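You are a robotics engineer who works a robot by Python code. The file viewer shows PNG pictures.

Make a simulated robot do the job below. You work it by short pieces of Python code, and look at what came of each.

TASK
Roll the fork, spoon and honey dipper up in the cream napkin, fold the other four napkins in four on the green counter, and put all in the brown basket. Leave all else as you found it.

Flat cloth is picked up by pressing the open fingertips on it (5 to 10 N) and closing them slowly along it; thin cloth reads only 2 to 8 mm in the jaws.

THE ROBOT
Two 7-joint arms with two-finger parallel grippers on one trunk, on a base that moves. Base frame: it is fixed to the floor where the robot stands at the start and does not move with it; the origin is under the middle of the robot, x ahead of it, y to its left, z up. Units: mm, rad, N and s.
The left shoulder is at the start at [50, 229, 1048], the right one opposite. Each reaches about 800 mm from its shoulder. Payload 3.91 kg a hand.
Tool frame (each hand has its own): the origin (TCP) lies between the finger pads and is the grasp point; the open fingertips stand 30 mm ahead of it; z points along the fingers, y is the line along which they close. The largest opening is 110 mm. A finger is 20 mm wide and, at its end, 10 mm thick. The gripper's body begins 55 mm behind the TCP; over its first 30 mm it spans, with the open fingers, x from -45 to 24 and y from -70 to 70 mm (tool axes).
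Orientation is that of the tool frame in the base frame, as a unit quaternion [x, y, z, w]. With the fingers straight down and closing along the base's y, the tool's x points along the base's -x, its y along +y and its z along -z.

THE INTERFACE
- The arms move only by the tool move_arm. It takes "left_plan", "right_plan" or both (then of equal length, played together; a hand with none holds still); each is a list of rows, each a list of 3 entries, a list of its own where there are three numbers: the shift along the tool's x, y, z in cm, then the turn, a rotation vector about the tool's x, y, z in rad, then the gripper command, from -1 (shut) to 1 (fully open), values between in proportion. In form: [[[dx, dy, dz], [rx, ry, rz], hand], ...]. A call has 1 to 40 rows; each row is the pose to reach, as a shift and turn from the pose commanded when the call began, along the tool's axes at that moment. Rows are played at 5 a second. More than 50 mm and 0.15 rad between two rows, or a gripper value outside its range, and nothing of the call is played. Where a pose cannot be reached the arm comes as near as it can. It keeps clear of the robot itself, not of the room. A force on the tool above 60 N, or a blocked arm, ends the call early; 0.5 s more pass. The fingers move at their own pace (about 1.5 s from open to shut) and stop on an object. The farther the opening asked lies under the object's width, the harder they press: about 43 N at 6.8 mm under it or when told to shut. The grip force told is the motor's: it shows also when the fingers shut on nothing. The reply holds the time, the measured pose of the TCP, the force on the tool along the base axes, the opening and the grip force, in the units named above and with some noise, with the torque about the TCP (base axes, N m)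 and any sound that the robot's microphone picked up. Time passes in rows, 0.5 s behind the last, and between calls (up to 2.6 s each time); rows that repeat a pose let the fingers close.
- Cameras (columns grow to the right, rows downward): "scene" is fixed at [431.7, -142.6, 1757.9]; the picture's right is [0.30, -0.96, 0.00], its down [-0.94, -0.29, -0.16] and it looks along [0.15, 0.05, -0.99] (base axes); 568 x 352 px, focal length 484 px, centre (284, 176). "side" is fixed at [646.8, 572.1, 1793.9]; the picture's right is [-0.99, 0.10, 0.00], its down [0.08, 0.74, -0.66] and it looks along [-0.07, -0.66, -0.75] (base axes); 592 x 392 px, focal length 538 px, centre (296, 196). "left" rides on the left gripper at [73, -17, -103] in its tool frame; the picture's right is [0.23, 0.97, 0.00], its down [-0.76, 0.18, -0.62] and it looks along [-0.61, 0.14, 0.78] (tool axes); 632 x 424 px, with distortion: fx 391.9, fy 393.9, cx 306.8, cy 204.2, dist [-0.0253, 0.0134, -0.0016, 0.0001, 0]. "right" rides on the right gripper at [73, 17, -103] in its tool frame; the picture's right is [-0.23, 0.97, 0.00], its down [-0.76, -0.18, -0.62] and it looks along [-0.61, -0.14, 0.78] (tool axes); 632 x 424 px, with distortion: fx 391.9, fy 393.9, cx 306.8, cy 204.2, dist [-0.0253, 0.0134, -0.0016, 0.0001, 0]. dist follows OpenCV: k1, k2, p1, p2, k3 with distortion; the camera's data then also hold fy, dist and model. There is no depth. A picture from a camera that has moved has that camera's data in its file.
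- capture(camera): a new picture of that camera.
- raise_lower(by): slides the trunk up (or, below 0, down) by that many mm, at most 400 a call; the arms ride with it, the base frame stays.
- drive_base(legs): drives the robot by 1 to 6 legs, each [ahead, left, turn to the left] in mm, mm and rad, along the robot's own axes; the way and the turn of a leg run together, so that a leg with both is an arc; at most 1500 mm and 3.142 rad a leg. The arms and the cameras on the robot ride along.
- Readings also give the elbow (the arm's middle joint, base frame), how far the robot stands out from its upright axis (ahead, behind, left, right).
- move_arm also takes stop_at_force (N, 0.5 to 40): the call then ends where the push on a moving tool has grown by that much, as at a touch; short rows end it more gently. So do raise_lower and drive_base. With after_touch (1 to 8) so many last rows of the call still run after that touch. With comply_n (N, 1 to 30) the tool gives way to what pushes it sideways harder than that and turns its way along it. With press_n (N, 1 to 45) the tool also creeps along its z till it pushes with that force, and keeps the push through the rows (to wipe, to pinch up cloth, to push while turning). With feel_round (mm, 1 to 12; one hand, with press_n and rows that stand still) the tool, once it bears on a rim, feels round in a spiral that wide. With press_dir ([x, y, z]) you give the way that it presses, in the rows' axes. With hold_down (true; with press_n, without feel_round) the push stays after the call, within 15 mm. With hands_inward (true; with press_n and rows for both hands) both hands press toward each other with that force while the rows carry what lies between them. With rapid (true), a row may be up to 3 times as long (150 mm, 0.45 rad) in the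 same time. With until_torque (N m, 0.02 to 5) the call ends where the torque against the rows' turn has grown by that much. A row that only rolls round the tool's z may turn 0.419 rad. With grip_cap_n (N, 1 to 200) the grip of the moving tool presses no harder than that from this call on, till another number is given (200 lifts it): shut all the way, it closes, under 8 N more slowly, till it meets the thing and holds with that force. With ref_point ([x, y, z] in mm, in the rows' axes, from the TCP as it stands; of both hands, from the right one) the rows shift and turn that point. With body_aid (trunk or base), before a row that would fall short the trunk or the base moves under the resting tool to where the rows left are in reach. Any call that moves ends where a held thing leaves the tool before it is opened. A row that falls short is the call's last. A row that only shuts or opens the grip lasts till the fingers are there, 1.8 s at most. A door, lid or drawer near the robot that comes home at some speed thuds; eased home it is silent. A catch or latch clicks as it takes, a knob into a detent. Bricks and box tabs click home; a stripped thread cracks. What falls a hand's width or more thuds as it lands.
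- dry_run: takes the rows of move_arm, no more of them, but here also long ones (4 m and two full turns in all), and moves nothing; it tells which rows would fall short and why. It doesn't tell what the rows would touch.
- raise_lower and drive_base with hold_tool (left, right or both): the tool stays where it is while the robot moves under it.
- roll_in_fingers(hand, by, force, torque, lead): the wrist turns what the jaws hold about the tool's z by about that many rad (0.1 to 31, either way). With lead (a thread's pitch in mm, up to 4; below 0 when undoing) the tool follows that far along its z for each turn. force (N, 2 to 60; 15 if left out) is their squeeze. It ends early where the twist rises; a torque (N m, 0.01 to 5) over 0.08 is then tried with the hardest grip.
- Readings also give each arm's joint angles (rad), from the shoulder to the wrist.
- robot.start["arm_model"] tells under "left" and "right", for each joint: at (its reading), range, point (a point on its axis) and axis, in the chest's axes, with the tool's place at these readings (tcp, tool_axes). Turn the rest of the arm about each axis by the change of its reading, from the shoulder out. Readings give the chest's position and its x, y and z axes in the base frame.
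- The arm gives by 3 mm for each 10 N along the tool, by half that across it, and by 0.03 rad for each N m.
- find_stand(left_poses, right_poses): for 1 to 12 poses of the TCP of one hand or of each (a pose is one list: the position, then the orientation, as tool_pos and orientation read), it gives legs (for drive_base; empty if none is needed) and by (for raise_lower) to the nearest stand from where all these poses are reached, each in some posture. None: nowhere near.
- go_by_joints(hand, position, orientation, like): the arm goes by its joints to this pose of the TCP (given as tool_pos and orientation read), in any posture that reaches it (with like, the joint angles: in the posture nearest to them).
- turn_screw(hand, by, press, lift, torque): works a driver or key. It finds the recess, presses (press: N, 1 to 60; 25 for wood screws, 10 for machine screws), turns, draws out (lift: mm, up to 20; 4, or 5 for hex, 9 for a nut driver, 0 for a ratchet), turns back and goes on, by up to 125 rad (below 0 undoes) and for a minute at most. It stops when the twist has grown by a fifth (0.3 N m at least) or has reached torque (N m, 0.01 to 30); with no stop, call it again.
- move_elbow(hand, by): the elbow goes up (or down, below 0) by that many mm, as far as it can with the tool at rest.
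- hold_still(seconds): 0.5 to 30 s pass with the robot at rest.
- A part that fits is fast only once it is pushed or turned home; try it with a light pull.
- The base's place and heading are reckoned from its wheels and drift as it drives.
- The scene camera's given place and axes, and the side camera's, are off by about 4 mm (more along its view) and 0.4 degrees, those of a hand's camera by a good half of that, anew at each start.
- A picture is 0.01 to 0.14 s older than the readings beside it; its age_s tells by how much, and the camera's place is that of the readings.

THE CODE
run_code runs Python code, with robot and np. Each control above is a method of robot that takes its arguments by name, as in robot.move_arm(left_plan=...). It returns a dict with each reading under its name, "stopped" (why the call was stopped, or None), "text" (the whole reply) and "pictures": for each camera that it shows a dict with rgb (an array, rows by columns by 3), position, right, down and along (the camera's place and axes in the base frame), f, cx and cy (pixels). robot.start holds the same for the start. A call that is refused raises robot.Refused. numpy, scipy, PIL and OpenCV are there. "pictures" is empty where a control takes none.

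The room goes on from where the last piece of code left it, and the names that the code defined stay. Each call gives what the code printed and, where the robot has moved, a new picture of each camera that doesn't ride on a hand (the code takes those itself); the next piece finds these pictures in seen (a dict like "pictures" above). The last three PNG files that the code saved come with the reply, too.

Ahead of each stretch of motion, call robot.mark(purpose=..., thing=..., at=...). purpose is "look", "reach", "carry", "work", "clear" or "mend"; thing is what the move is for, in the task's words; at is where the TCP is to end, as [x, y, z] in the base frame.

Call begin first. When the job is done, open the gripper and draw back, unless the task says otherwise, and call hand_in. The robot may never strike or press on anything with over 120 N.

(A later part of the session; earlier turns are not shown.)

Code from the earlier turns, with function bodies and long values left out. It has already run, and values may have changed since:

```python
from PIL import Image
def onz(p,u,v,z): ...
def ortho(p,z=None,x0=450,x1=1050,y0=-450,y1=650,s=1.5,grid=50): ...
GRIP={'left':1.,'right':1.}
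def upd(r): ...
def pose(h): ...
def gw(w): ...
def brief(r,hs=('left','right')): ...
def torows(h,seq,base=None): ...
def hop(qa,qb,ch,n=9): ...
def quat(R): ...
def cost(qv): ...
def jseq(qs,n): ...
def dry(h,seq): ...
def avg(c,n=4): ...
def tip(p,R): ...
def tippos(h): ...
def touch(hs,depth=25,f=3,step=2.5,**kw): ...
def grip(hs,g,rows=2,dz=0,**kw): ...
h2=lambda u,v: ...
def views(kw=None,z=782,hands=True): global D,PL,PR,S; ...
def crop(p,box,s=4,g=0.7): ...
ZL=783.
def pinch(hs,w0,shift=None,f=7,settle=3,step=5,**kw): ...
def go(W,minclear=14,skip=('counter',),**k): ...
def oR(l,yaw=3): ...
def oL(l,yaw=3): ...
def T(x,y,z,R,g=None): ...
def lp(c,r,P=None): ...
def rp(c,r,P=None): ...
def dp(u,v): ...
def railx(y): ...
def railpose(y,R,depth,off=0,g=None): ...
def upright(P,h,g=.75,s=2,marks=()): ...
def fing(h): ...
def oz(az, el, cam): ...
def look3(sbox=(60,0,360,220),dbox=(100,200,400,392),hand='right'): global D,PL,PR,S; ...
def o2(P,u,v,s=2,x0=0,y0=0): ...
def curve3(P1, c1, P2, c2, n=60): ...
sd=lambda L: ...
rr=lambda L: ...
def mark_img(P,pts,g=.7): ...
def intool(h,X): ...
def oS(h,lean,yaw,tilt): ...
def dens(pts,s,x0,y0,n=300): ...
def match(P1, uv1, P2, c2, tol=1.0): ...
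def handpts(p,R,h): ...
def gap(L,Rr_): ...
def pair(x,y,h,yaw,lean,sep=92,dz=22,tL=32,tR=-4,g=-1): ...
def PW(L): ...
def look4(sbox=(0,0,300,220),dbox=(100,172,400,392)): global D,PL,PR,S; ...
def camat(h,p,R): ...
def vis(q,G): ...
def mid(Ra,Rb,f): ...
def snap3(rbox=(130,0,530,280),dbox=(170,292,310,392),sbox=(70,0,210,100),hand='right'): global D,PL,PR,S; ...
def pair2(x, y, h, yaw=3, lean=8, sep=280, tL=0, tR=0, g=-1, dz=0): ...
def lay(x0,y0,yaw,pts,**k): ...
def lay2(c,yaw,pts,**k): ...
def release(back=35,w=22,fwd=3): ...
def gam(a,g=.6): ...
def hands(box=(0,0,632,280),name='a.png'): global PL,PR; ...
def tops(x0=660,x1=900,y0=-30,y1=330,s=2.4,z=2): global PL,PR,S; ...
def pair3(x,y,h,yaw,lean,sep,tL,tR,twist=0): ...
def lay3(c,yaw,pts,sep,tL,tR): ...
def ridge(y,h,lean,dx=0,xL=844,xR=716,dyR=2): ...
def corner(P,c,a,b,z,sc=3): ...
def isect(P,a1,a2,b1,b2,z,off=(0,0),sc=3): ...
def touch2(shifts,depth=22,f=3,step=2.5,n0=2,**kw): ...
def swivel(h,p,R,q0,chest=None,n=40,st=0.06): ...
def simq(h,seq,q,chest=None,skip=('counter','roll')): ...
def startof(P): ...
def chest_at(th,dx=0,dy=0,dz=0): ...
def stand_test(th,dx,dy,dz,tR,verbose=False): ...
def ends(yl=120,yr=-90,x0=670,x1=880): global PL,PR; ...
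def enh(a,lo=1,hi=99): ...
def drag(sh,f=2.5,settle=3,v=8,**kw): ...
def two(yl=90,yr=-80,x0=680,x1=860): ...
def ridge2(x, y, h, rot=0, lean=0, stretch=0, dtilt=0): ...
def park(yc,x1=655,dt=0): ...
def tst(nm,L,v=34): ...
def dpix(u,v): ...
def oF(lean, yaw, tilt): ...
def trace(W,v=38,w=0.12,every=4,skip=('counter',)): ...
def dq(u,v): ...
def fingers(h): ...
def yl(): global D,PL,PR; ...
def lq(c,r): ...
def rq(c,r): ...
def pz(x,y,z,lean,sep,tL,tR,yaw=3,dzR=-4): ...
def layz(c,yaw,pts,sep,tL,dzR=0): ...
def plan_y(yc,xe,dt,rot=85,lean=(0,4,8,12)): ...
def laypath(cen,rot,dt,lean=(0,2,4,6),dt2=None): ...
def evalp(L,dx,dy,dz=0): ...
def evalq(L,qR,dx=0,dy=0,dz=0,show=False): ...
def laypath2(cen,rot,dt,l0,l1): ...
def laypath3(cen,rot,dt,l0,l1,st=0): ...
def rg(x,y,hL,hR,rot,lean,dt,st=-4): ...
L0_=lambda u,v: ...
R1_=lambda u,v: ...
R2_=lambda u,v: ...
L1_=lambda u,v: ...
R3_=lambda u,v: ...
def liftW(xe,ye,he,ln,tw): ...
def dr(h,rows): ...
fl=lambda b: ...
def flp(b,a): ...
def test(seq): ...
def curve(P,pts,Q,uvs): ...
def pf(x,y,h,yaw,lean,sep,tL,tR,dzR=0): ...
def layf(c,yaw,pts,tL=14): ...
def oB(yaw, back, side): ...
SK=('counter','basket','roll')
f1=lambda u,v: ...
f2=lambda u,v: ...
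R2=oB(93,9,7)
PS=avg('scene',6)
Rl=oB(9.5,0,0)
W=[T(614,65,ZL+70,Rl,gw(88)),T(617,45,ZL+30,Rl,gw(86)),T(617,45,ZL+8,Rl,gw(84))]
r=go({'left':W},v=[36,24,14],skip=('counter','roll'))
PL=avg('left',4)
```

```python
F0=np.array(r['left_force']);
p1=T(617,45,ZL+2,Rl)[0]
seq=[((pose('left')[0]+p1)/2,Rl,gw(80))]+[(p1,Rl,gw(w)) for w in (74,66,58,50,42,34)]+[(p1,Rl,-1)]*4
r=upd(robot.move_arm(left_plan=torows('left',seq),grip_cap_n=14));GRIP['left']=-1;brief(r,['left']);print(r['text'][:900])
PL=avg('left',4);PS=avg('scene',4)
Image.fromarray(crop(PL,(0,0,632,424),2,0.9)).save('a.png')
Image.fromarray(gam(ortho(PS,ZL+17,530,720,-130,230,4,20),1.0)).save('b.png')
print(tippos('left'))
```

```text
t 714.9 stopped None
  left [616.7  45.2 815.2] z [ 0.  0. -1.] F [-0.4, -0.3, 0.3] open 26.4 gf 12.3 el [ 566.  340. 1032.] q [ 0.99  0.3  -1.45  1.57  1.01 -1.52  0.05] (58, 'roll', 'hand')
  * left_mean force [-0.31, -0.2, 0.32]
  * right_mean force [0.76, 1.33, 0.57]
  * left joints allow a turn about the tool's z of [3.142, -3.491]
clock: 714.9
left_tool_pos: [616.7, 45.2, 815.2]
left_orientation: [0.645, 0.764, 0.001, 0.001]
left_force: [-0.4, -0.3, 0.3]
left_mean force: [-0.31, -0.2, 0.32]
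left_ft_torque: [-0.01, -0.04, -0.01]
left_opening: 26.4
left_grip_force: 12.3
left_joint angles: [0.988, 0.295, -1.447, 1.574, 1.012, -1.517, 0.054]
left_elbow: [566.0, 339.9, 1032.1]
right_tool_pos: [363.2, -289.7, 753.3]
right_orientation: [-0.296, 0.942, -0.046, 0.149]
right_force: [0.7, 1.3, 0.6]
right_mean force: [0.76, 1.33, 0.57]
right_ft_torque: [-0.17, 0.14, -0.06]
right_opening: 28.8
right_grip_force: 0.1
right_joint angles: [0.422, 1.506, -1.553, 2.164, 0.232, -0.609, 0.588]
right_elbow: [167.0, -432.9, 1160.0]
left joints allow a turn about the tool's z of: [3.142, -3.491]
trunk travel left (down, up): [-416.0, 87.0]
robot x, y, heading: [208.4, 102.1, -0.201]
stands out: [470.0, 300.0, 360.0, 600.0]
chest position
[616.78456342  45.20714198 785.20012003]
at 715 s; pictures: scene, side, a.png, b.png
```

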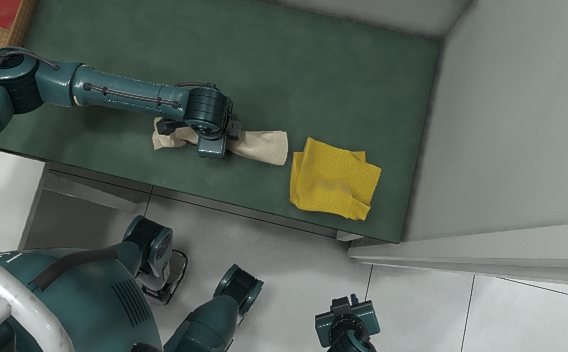

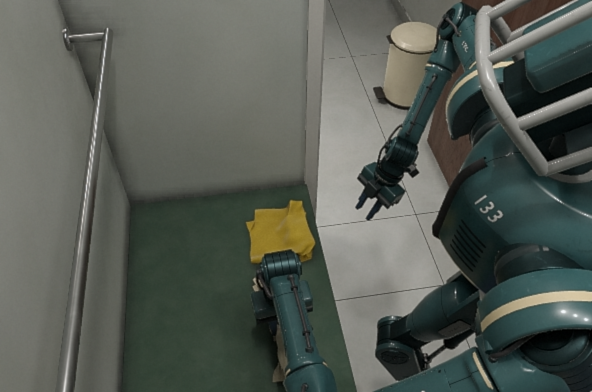

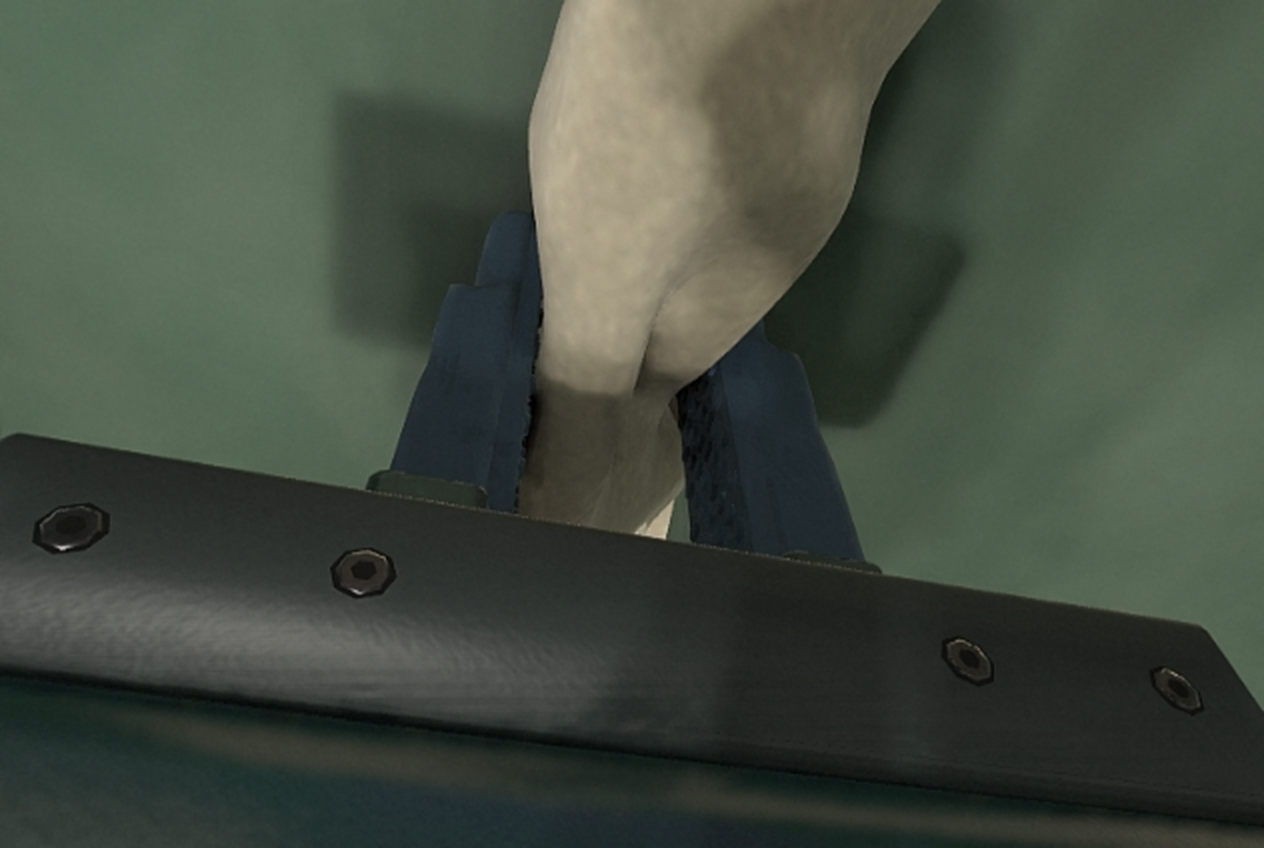

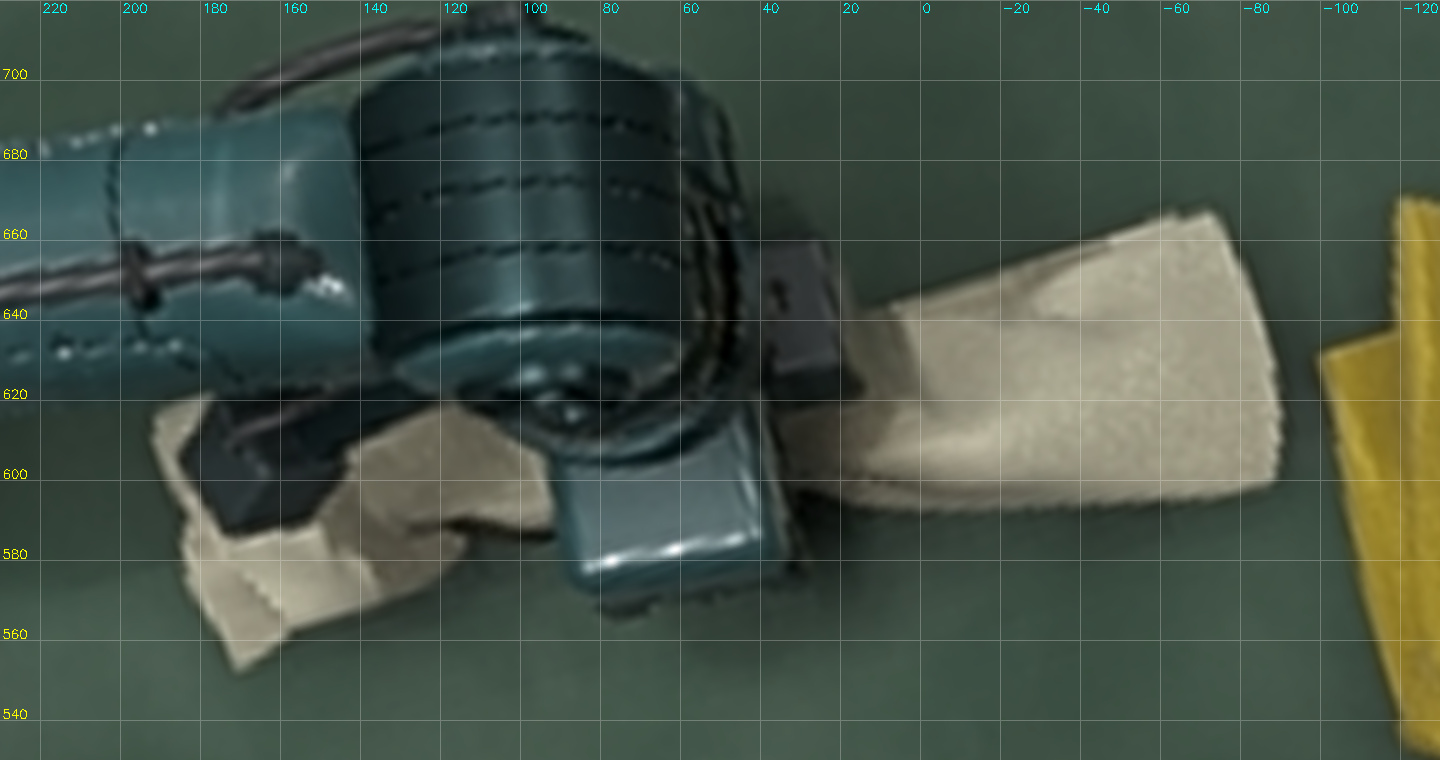

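```python
robot.mark(purpose='carry',thing='cream napkin roll with fork, spoon and honey dipper',at=[655,752,835])
r=go({'left':[T(616,48,ZL+42,Rl,-1)]},v=10,hold=3,skip=('counter','roll'))
print(r['left_ft_torque'],r.get('sound'))
PL=avg('left',4);PS=avg('scene',4);PD=avg('side',4)
Image.fromarray(crop(PL,(0,0,632,424),2,0.9)).save('a.png')
Image.fromarray(np.hstack([crop(PS,(130,80,310,200),5,0.9),crop(PD,(220,252,360,392),4,0.8).repeat(1,0)[:560].tolist() and np.pad(crop(PD,(220,252,360,392),4,0.8),((0,40),(0,0),(0,0)))])).save('b.png')
```

```text
t 716.8 stopped None
  left [616.5  47.9 855.3] z [-0.    0.01 -1.  ] F [-0.1, -0.1, -1.1] open 26.4 gf 12.2 el [ 574.  344. 1047.] q [ 1.04  0.31 -1.4   1.65  1.07 -1.61  0.08] (98, 'roll', 'hand')
  * left_mean force [-0.18, -0.13, -0.99]
  * right_mean force [0.73, 1.35, 0.54]
  * left joints allow a turn about the tool's z of [3.142, -3.316]
[-0.02, -0.03, 0.02] None
at 717 s; pictures: scene, side, a.png, b.png
```

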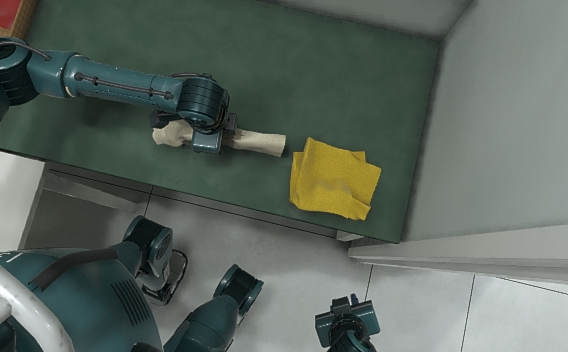

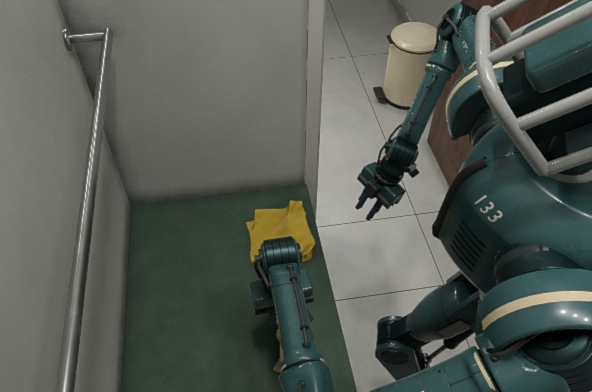

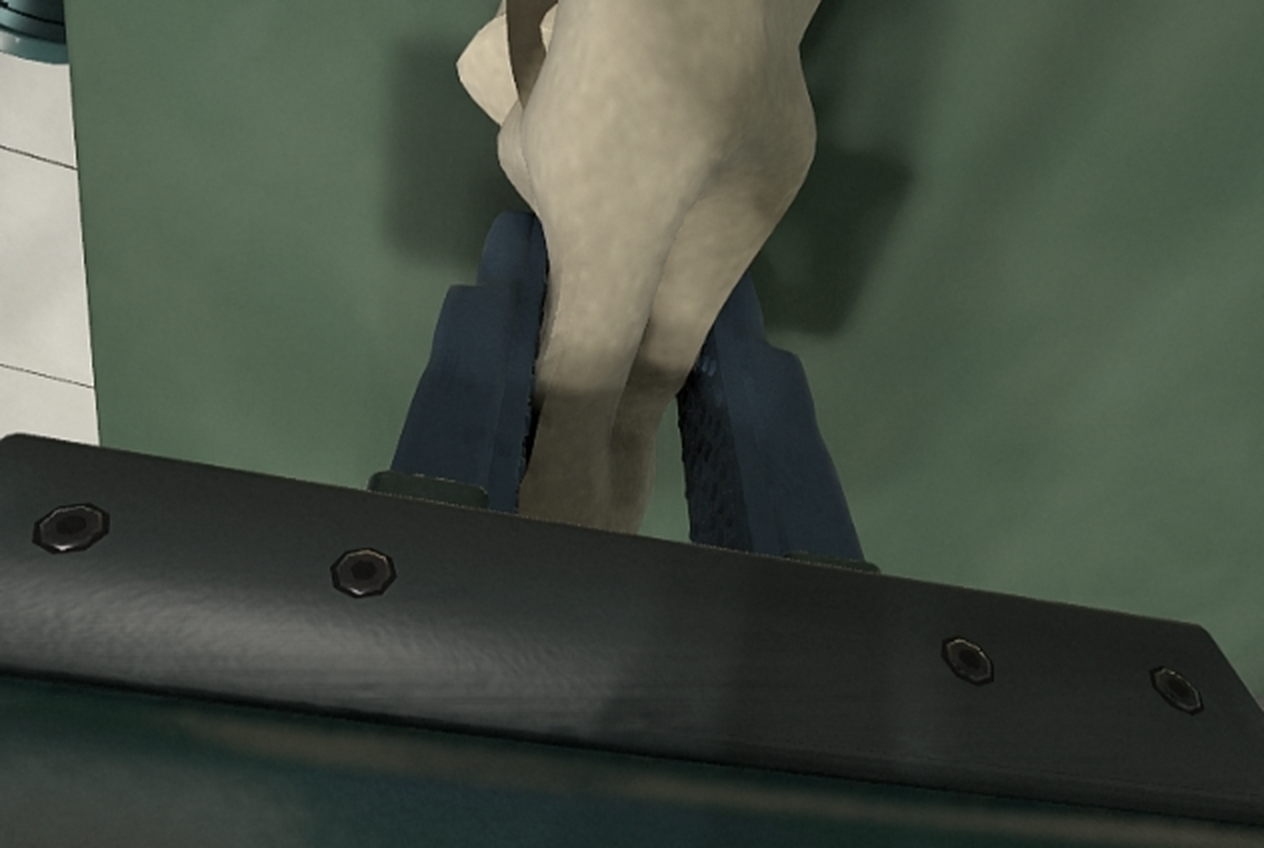

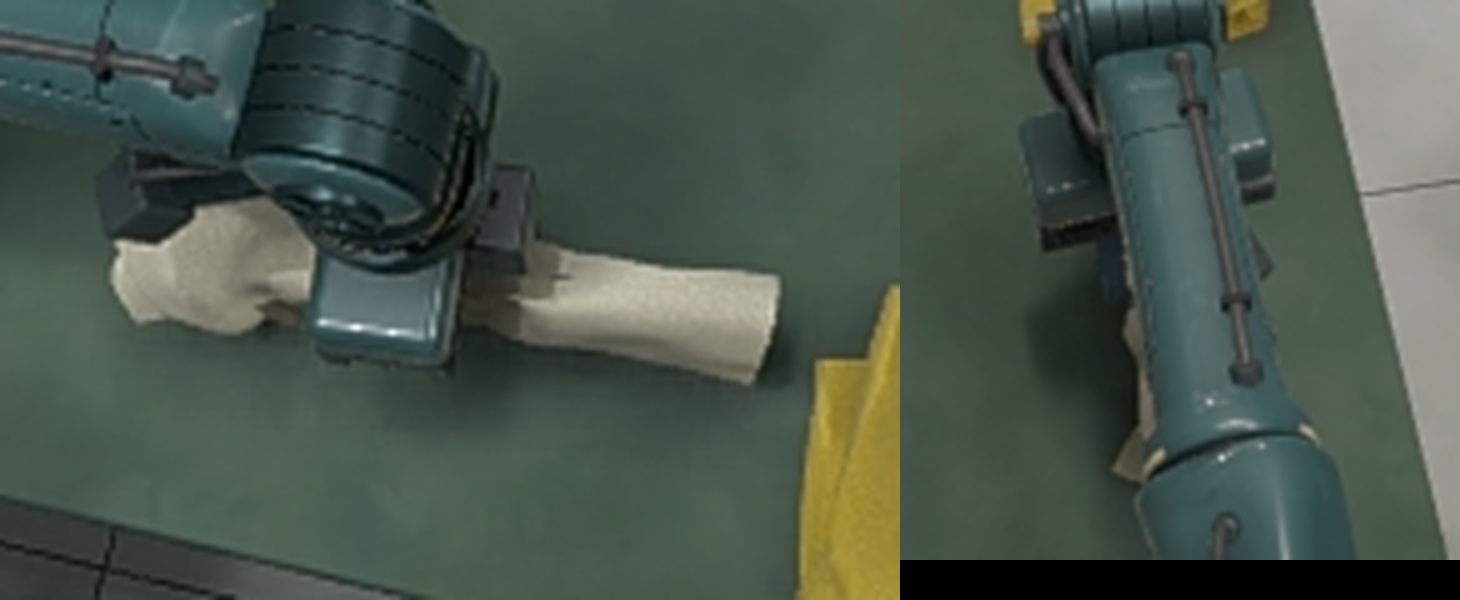

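```python
W=[T(618,90,ZL+90,oB(20,0,0),-1),T(640,330,ZL+125,oB(93,0,0),-1)]
trace({'left':W},skip=SK,v=26,w=0.10)
r=go({'left':W},v=26,w=0.10,skip=SK)
print(r['left_ft_torque'],r.get('sound'))
PL=avg('left',4);PS=avg('scene',6);PD=avg('side',4)
Image.fromarray(crop(PL,(0,0,632,424),2,0.9)).save('a.png')
Image.fromarray(crop(PS,(0,0,170,190),6,0.9)).save('b.png')
```

```text
left 3 0 [ 1.05  0.5  -1.28  1.87  1.15 -1.72  0.35] [ 571.  402. 1063.] (229, 'back', 'hand')
    left 7 0 [ 1.01  0.72 -1.18  2.01  1.19 -1.74  0.64] [ 547.  466. 1071.] (221, 'back', 'hand')
    left 11 0 [ 0.94  0.95 -1.07  2.08  1.25 -1.71  0.87] [ 511.  525. 1089.] (215, 'rail', 'fore')
    left 15 0 [ 0.87  1.16 -0.99  2.08  1.31 -1.63  1.05] [ 469.  571. 1116.] (203, 'rail', 'fore')
    left 16 0 [ 0.87  1.18 -0.99  2.08  1.31 -1.62  1.06] [ 465.  574. 1119.] (201, 'rail', 'fore')
  worst (201, 'rail', 'fore', 16)
every row is in reach
t 720.7 stopped None
  left [640.  330.6 936.4] z [-0.   -0.01 -1.  ] F [-0.2, -0.4, -1.0] open 25.4 gf 10.7 el [ 463.  575. 1118.] q [ 0.86  1.19 -0.99  2.08  1.32 -1.61  1.06] (160, 'basket', 'hand')
  * left joints allow a turn about the tool's z of [4.014, -1.92]
[0.03, -0.11, 0.01] None
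at 722 s; pictures: scene, side, a.png, b.png
```

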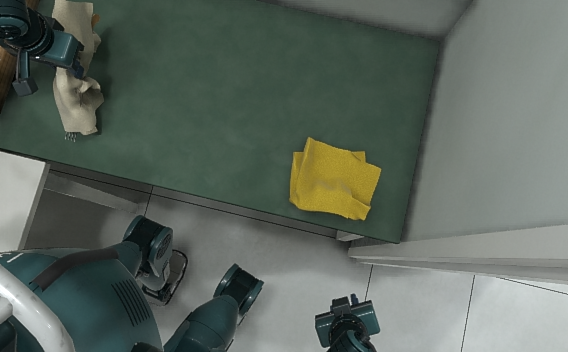

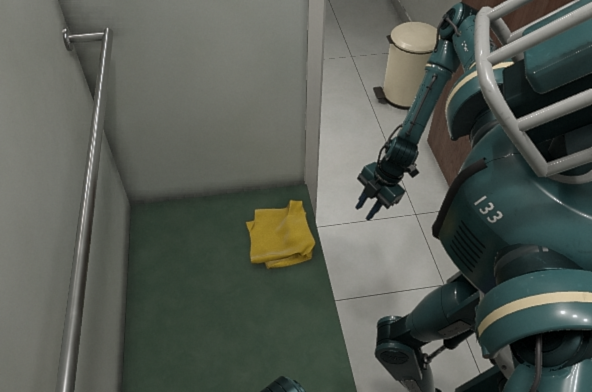

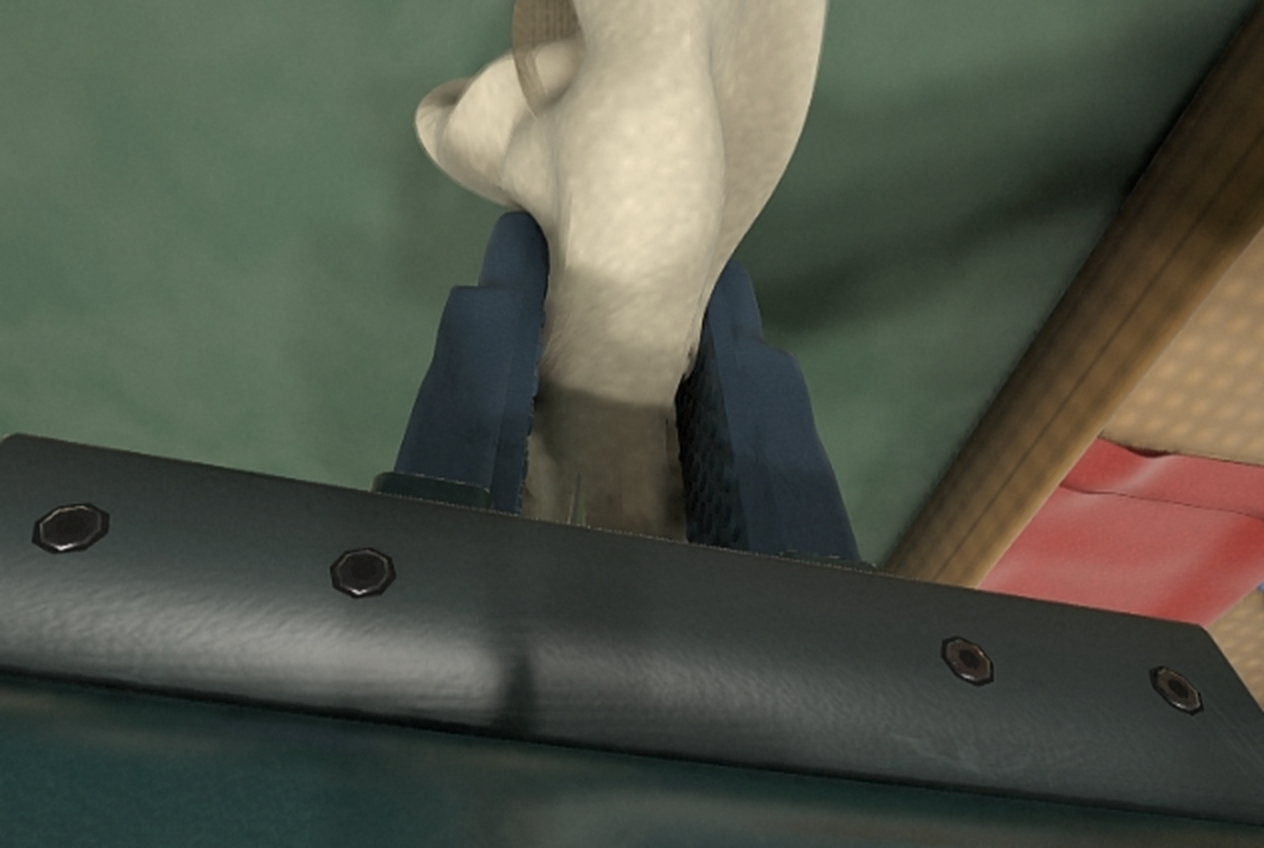

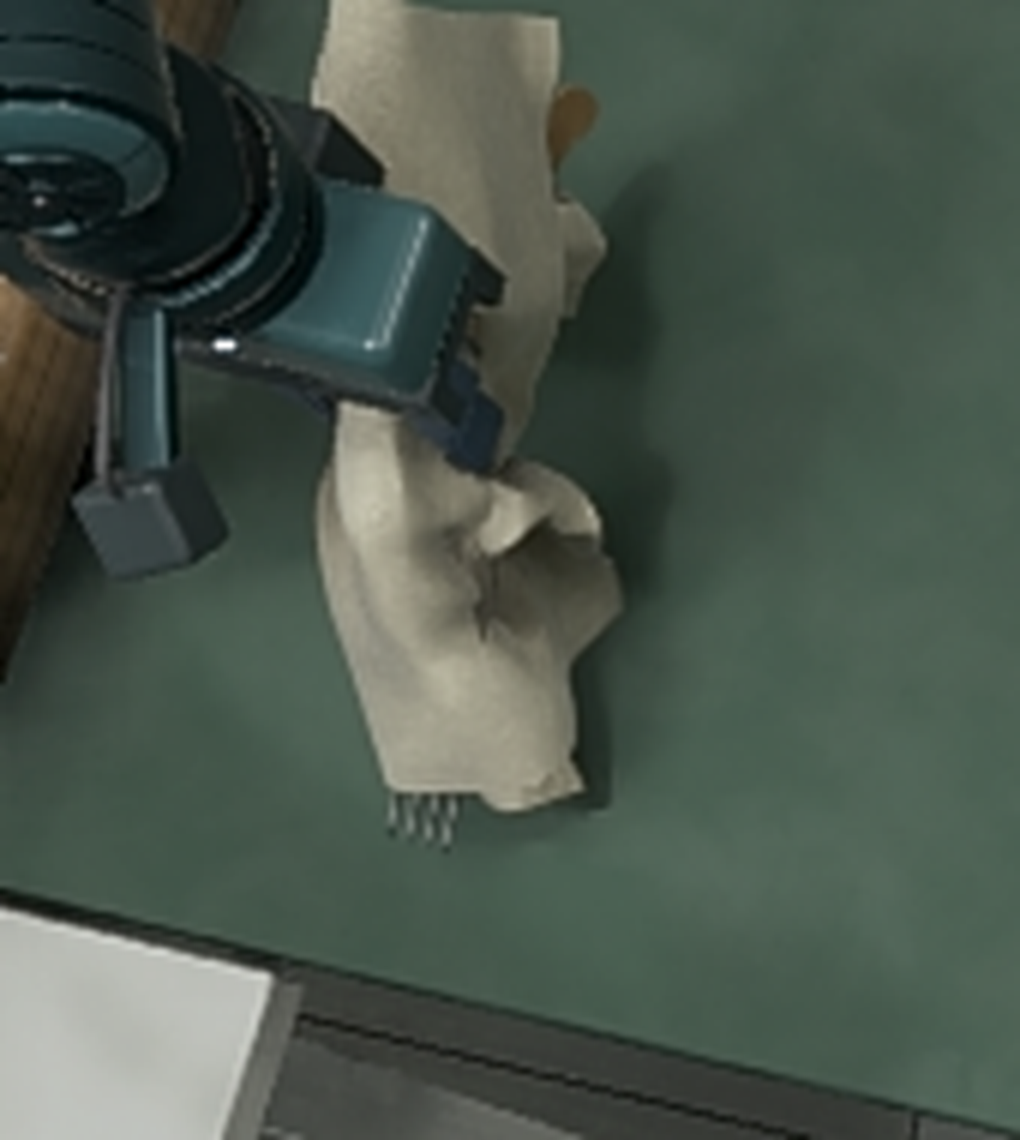

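```python
PS2=avg('scene',10);PR=avg('right',3)
for n,(u,v) in dict(tines=(420,845),clothend=(435,795),dipper=(580,105),farcorner=(555,20),lowfold=(605,245),lowmid=(620,600),lowend=(580,790),ftip=(480,470),topnear=(350,500),leftedge=(318,520)).items():
    print(n,[onz(PS2,u/6-.5,v/6-.5,z).round().tolist() for z in (ZL+125,ZL+95,ZL+65,ZL+35)])
Image.fromarray(crop(PS2,(40,0,120,150),9,0.8)).save('a.png')
Image.fromarray(crop(PR,(0,0,632,424),1,0.8)).save('b.png')
print(np.abs(PS2['rgb'].astype(int)-PS['rgb'].astype(int))[:150,40:120].max(), PR['position'],PR['along'])
```

```text
tines [[509.0, 286.0, 908.0], [512.0, 301.0, 878.0], [515.0, 316.0, 848.0], [517.0, 331.0, 818.0]]
clothend [[525.0, 287.0, 908.0], [528.0, 302.0, 878.0], [532.0, 318.0, 848.0], [535.0, 333.0, 818.0]]
dipper [[746.0, 324.0, 908.0], [757.0, 341.0, 878.0], [768.0, 357.0, 848.0], [779.0, 374.0, 818.0]]
farcorner [[770.0, 342.0, 908.0], [782.0, 359.0, 878.0], [794.0, 376.0, 848.0], [806.0, 393.0, 818.0]]
lowfold [[705.0, 300.0, 908.0], [714.0, 316.0, 878.0], [724.0, 332.0, 848.0], [734.0, 347.0, 818.0]]
lowmid [[599.0, 256.0, 908.0], [605.0, 270.0, 878.0], [610.0, 284.0, 848.0], [616.0, 298.0, 818.0]]
lowend [[539.0, 246.0, 908.0], [543.0, 260.0, 878.0], [547.0, 274.0, 848.0], [551.0, 287.0, 818.0]]
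ftip [[625.0, 311.0, 908.0], [632.0, 327.0, 878.0], [638.0, 343.0, 848.0], [645.0, 359.0, 818.0]]
topnear [[604.0, 346.0, 908.0], [610.0, 363.0, 878.0], [616.0, 380.0, 848.0], [622.0, 397.0, 818.0]]
leftedge [[595.0, 353.0, 908.0], [601.0, 370.0, 878.0], [607.0, 388.0, 848.0], [612.0, 405.0, 818.0]]
84 [ 265.7 -318.6  829.1] [ 0.7918  0.2317 -0.5651]
at 727 s; pictures: a.png, b.png
```

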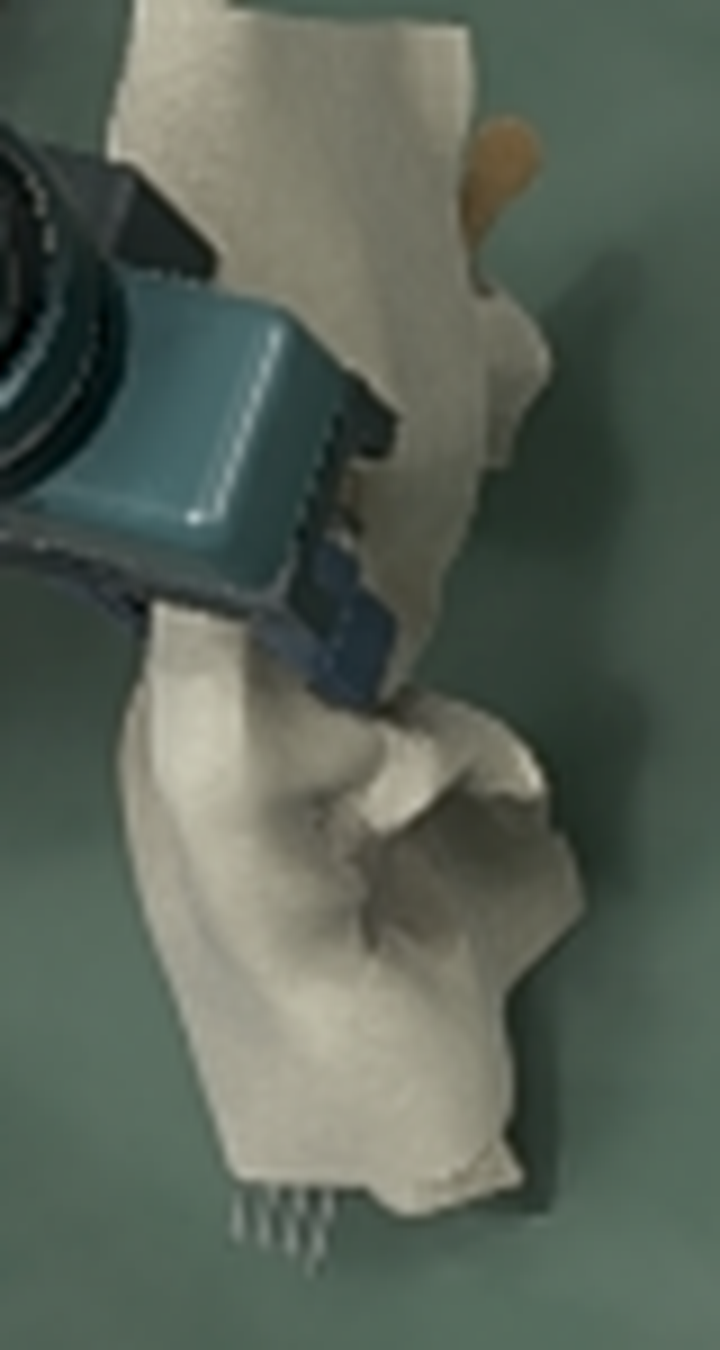

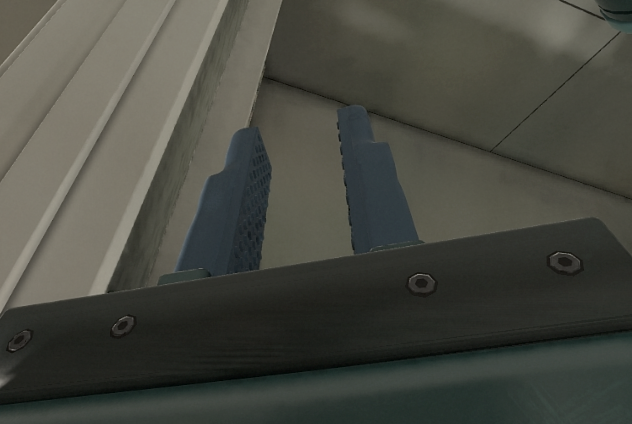

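```python
W=[T(668,215,ZL+108,oB(90,-8,12),-1),T(676,185,ZL+62,oB(88,-8,22),-1),T(678,160,ZL+28,oB(88,-3,28),-1),T(678,148,ZL+14,oB(88,0,30),-1)]
robot.mark(purpose='mend',thing='cream napkin roll with fork, spoon and honey dipper',at=[float(v) for v in W[-1][0].round()])
trace({'left':W},v=[28,18,14,10],skip=('roll',))
r=go({'left':W},v=[28,18,14,10],w=0.10,skip=('counter','roll'))
print(r['left_ft_torque'],r.get('sound'),tippos('left'))
PL=avg('left',4);PS=avg('scene',6);PD=avg('side',4)
Image.fromarray(crop(PL,(0,0,632,424),2,0.9)).save('a.png')
Image.fromarray(crop(PS,(90,0,260,190),6,0.9)).save('b.png')
Image.fromarray(crop(PD,(130,272,350,392),6,0.8)).save('c.png')
```

```text
left 3 0 [ 1.02  0.73 -1.12  1.8   1.23 -1.9   1.19] [ 549.  467. 1076.] (146, 'basket', 'upper')
    left 7 0 [ 1.06  0.45 -1.28  1.51  1.12 -1.97  1.18] [ 575.  387. 1061.] (121, 'counter', 'hand')
    left 11 0 [ 1.05  0.28 -1.41  1.33  0.98 -1.94  1.2 ] [ 576.  333. 1047.] (68, 'counter', 'hand')
    left 14 0 [ 1.04  0.22 -1.46  1.28  0.92 -1.92  1.22] [ 573.  314. 1042.] (52, 'counter', 'hand')
  worst (52, 'counter', 'hand', 14)
every row is in reach
t 730.5 stopped None
  left [678.4 133.6 822.3] z [ 0.    0.5  -0.87] F [-0.2, -0.5, -0.5] open 25.7 gf 15.3 el [ 588.  312. 1074.] q [ 1.17  0.22 -1.66  1.28  1.1  -1.81  1.29] (23, 'roll', 'hand')
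  * left joints allow a turn about the tool's z of [4.363, -1.745]
[0.06, -0.02, -0.02] None [678.49025172 148.60667143 796.32324756]
at 731 s; pictures: scene, side, a.png, b.png, c.png
```

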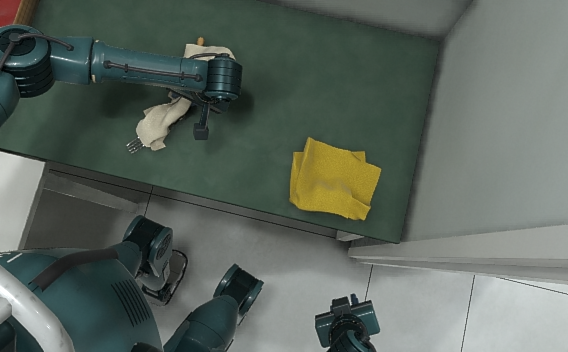

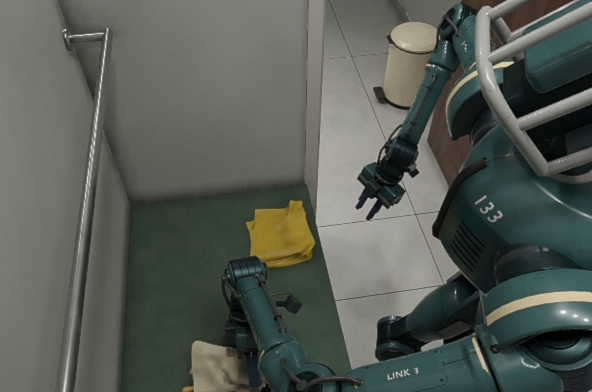

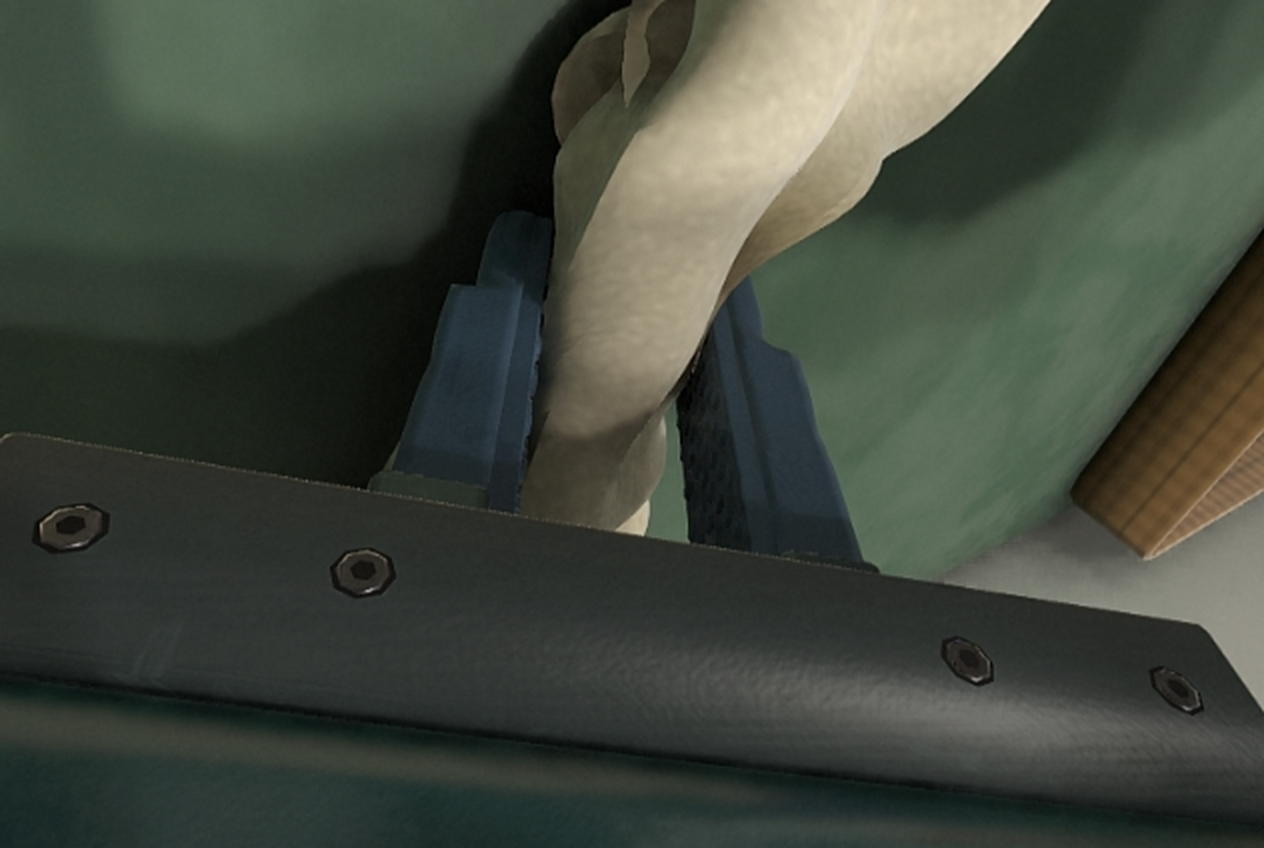

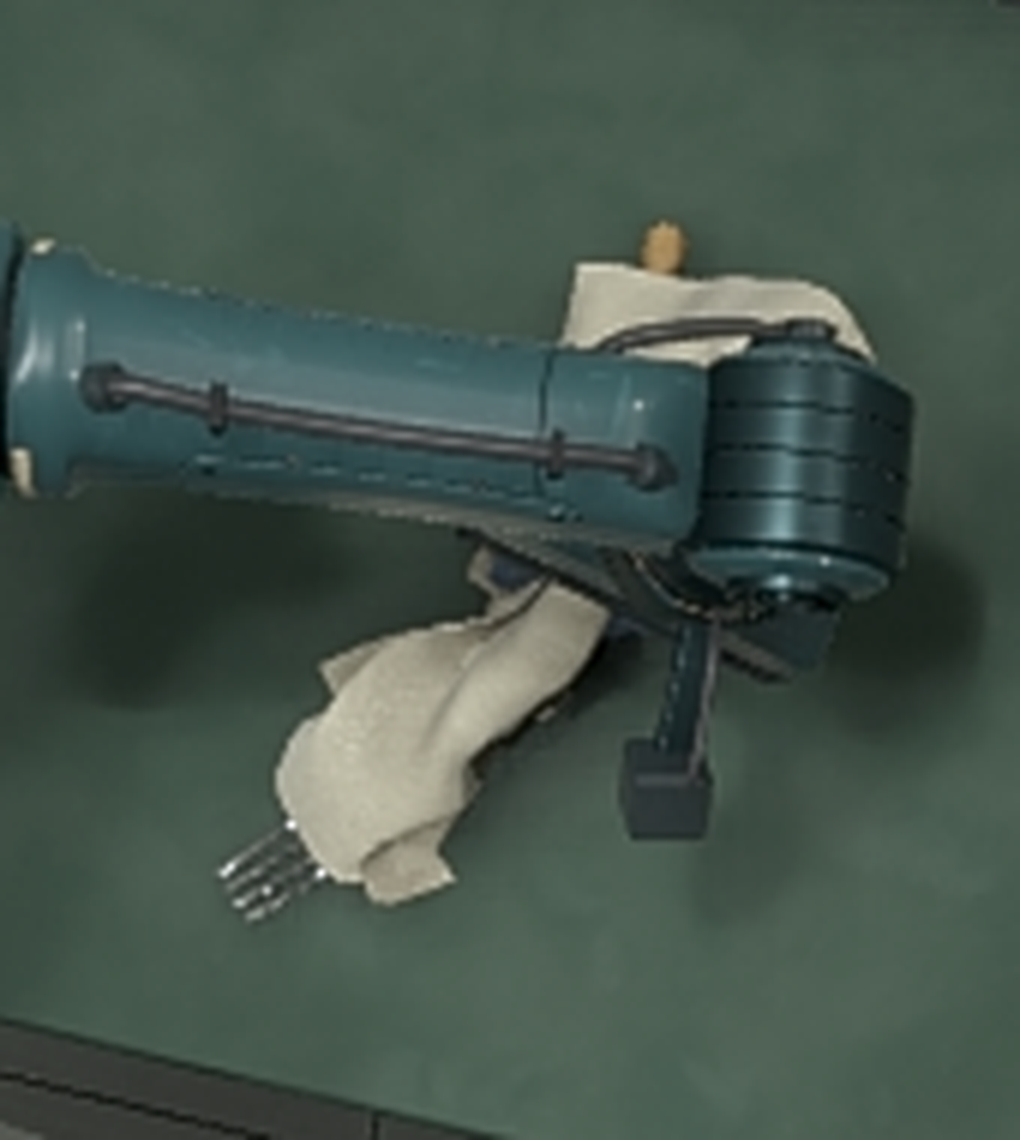

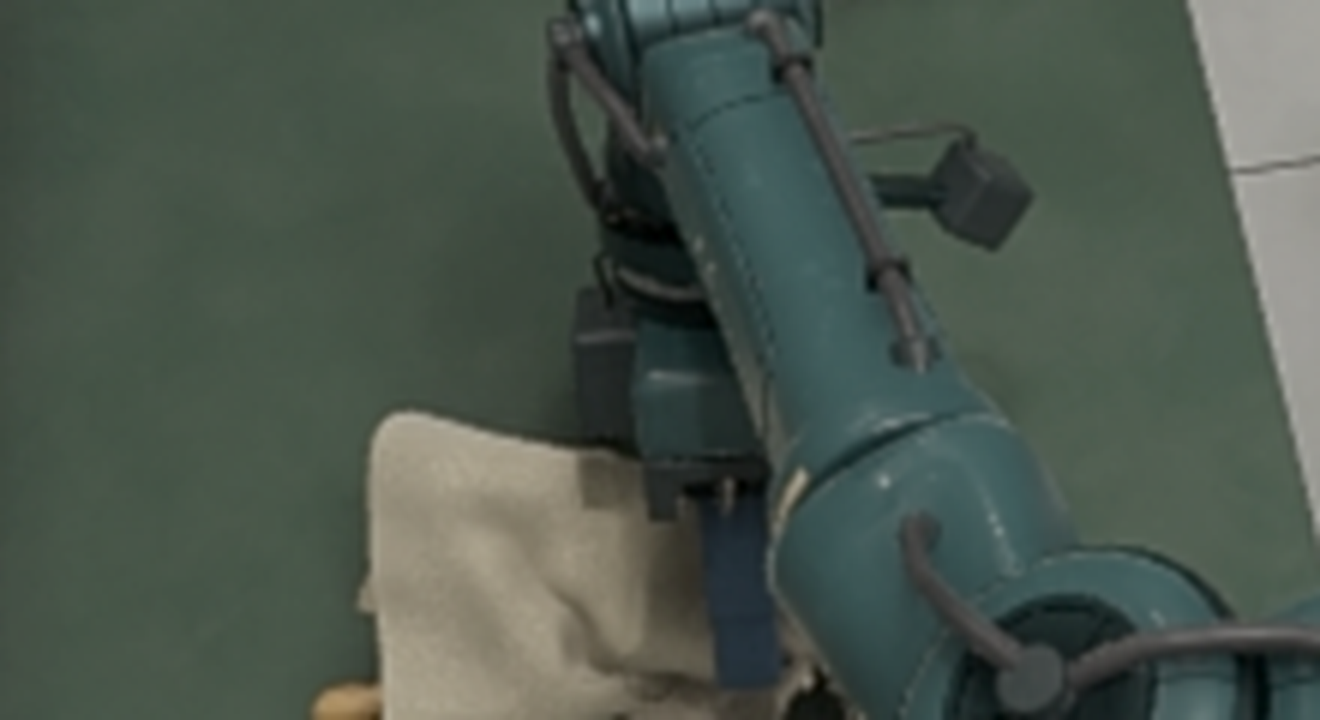

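```python
R3=oB(88,0,28)
robot.mark(purpose='mend',thing='cream napkin roll with fork, spoon and honey dipper',at=[680,330,1000])
r=go({'left':[T(678,149,ZL+15,oB(88,0,30),gw(46))]},hold=1,skip=('counter','roll'),quiet=True)
W=[T(678,132,ZL+55,oB(88,0,22),gw(50)),T(670,190,ZL+130,oB(60,0,12),gw(70)),T(680,330,ZL+190,oB(10,0,3),gw(100))]
trace({'left':W},skip=('roll',))
r=go({'left':W},v=[22,34,38],skip=('counter','roll'))
PL=avg('left',6);PS=avg('scene',8);PD=avg('side',6)
Image.fromarray(crop(PL,(0,0,632,424),2,0.9)).save('a.png')
Image.fromarray(gam(ortho(PS,ZL+10,500,880,0,320,3.4,20),0.9)).save('b.png')
Image.fromarray(crop(PD,(130,272,350,392),6,0.8)).save('c.png')
```

```text
left 3 0 [ 1.28  0.44 -1.52  1.62  1.24 -1.81  1.1 ] [ 597.  377. 1114.] (156, 'counter', 'hand')
    left 7 0 [ 1.35  0.73 -1.45  1.86  1.35 -1.76  0.6 ] [ 574.  463. 1144.] (174, 'back', 'hand')
    left 11 0 [ 1.39  1.   -1.39  1.96  1.44 -1.71 -0.02] [ 529.  531. 1167.] (147, 'rail', 'fore')
    left 14 0 [ 1.4   1.13 -1.37  1.94  1.49 -1.68 -0.4 ] [ 501.  559. 1174.] (133, 'rail', 'fore')
  worst (76, 'counter', 'hand', 0)
every row is in reach
t 735.5 stopped None
  left [ 680.1  327.3 1000.9] z [-0.    0.05 -1.  ] F [-0.2, -0.4, 0.2] open 100.1 gf 0.0 el [ 501.  559. 1173.] q [ 1.39  1.13 -1.37  1.94  1.49 -1.67 -0.4 ] (135, 'rail', 'fore')
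  * left joints allow a turn about the tool's z of [2.618, -3.316]
at 735 s; pictures: scene, side, a.png, b.png, c.png
```

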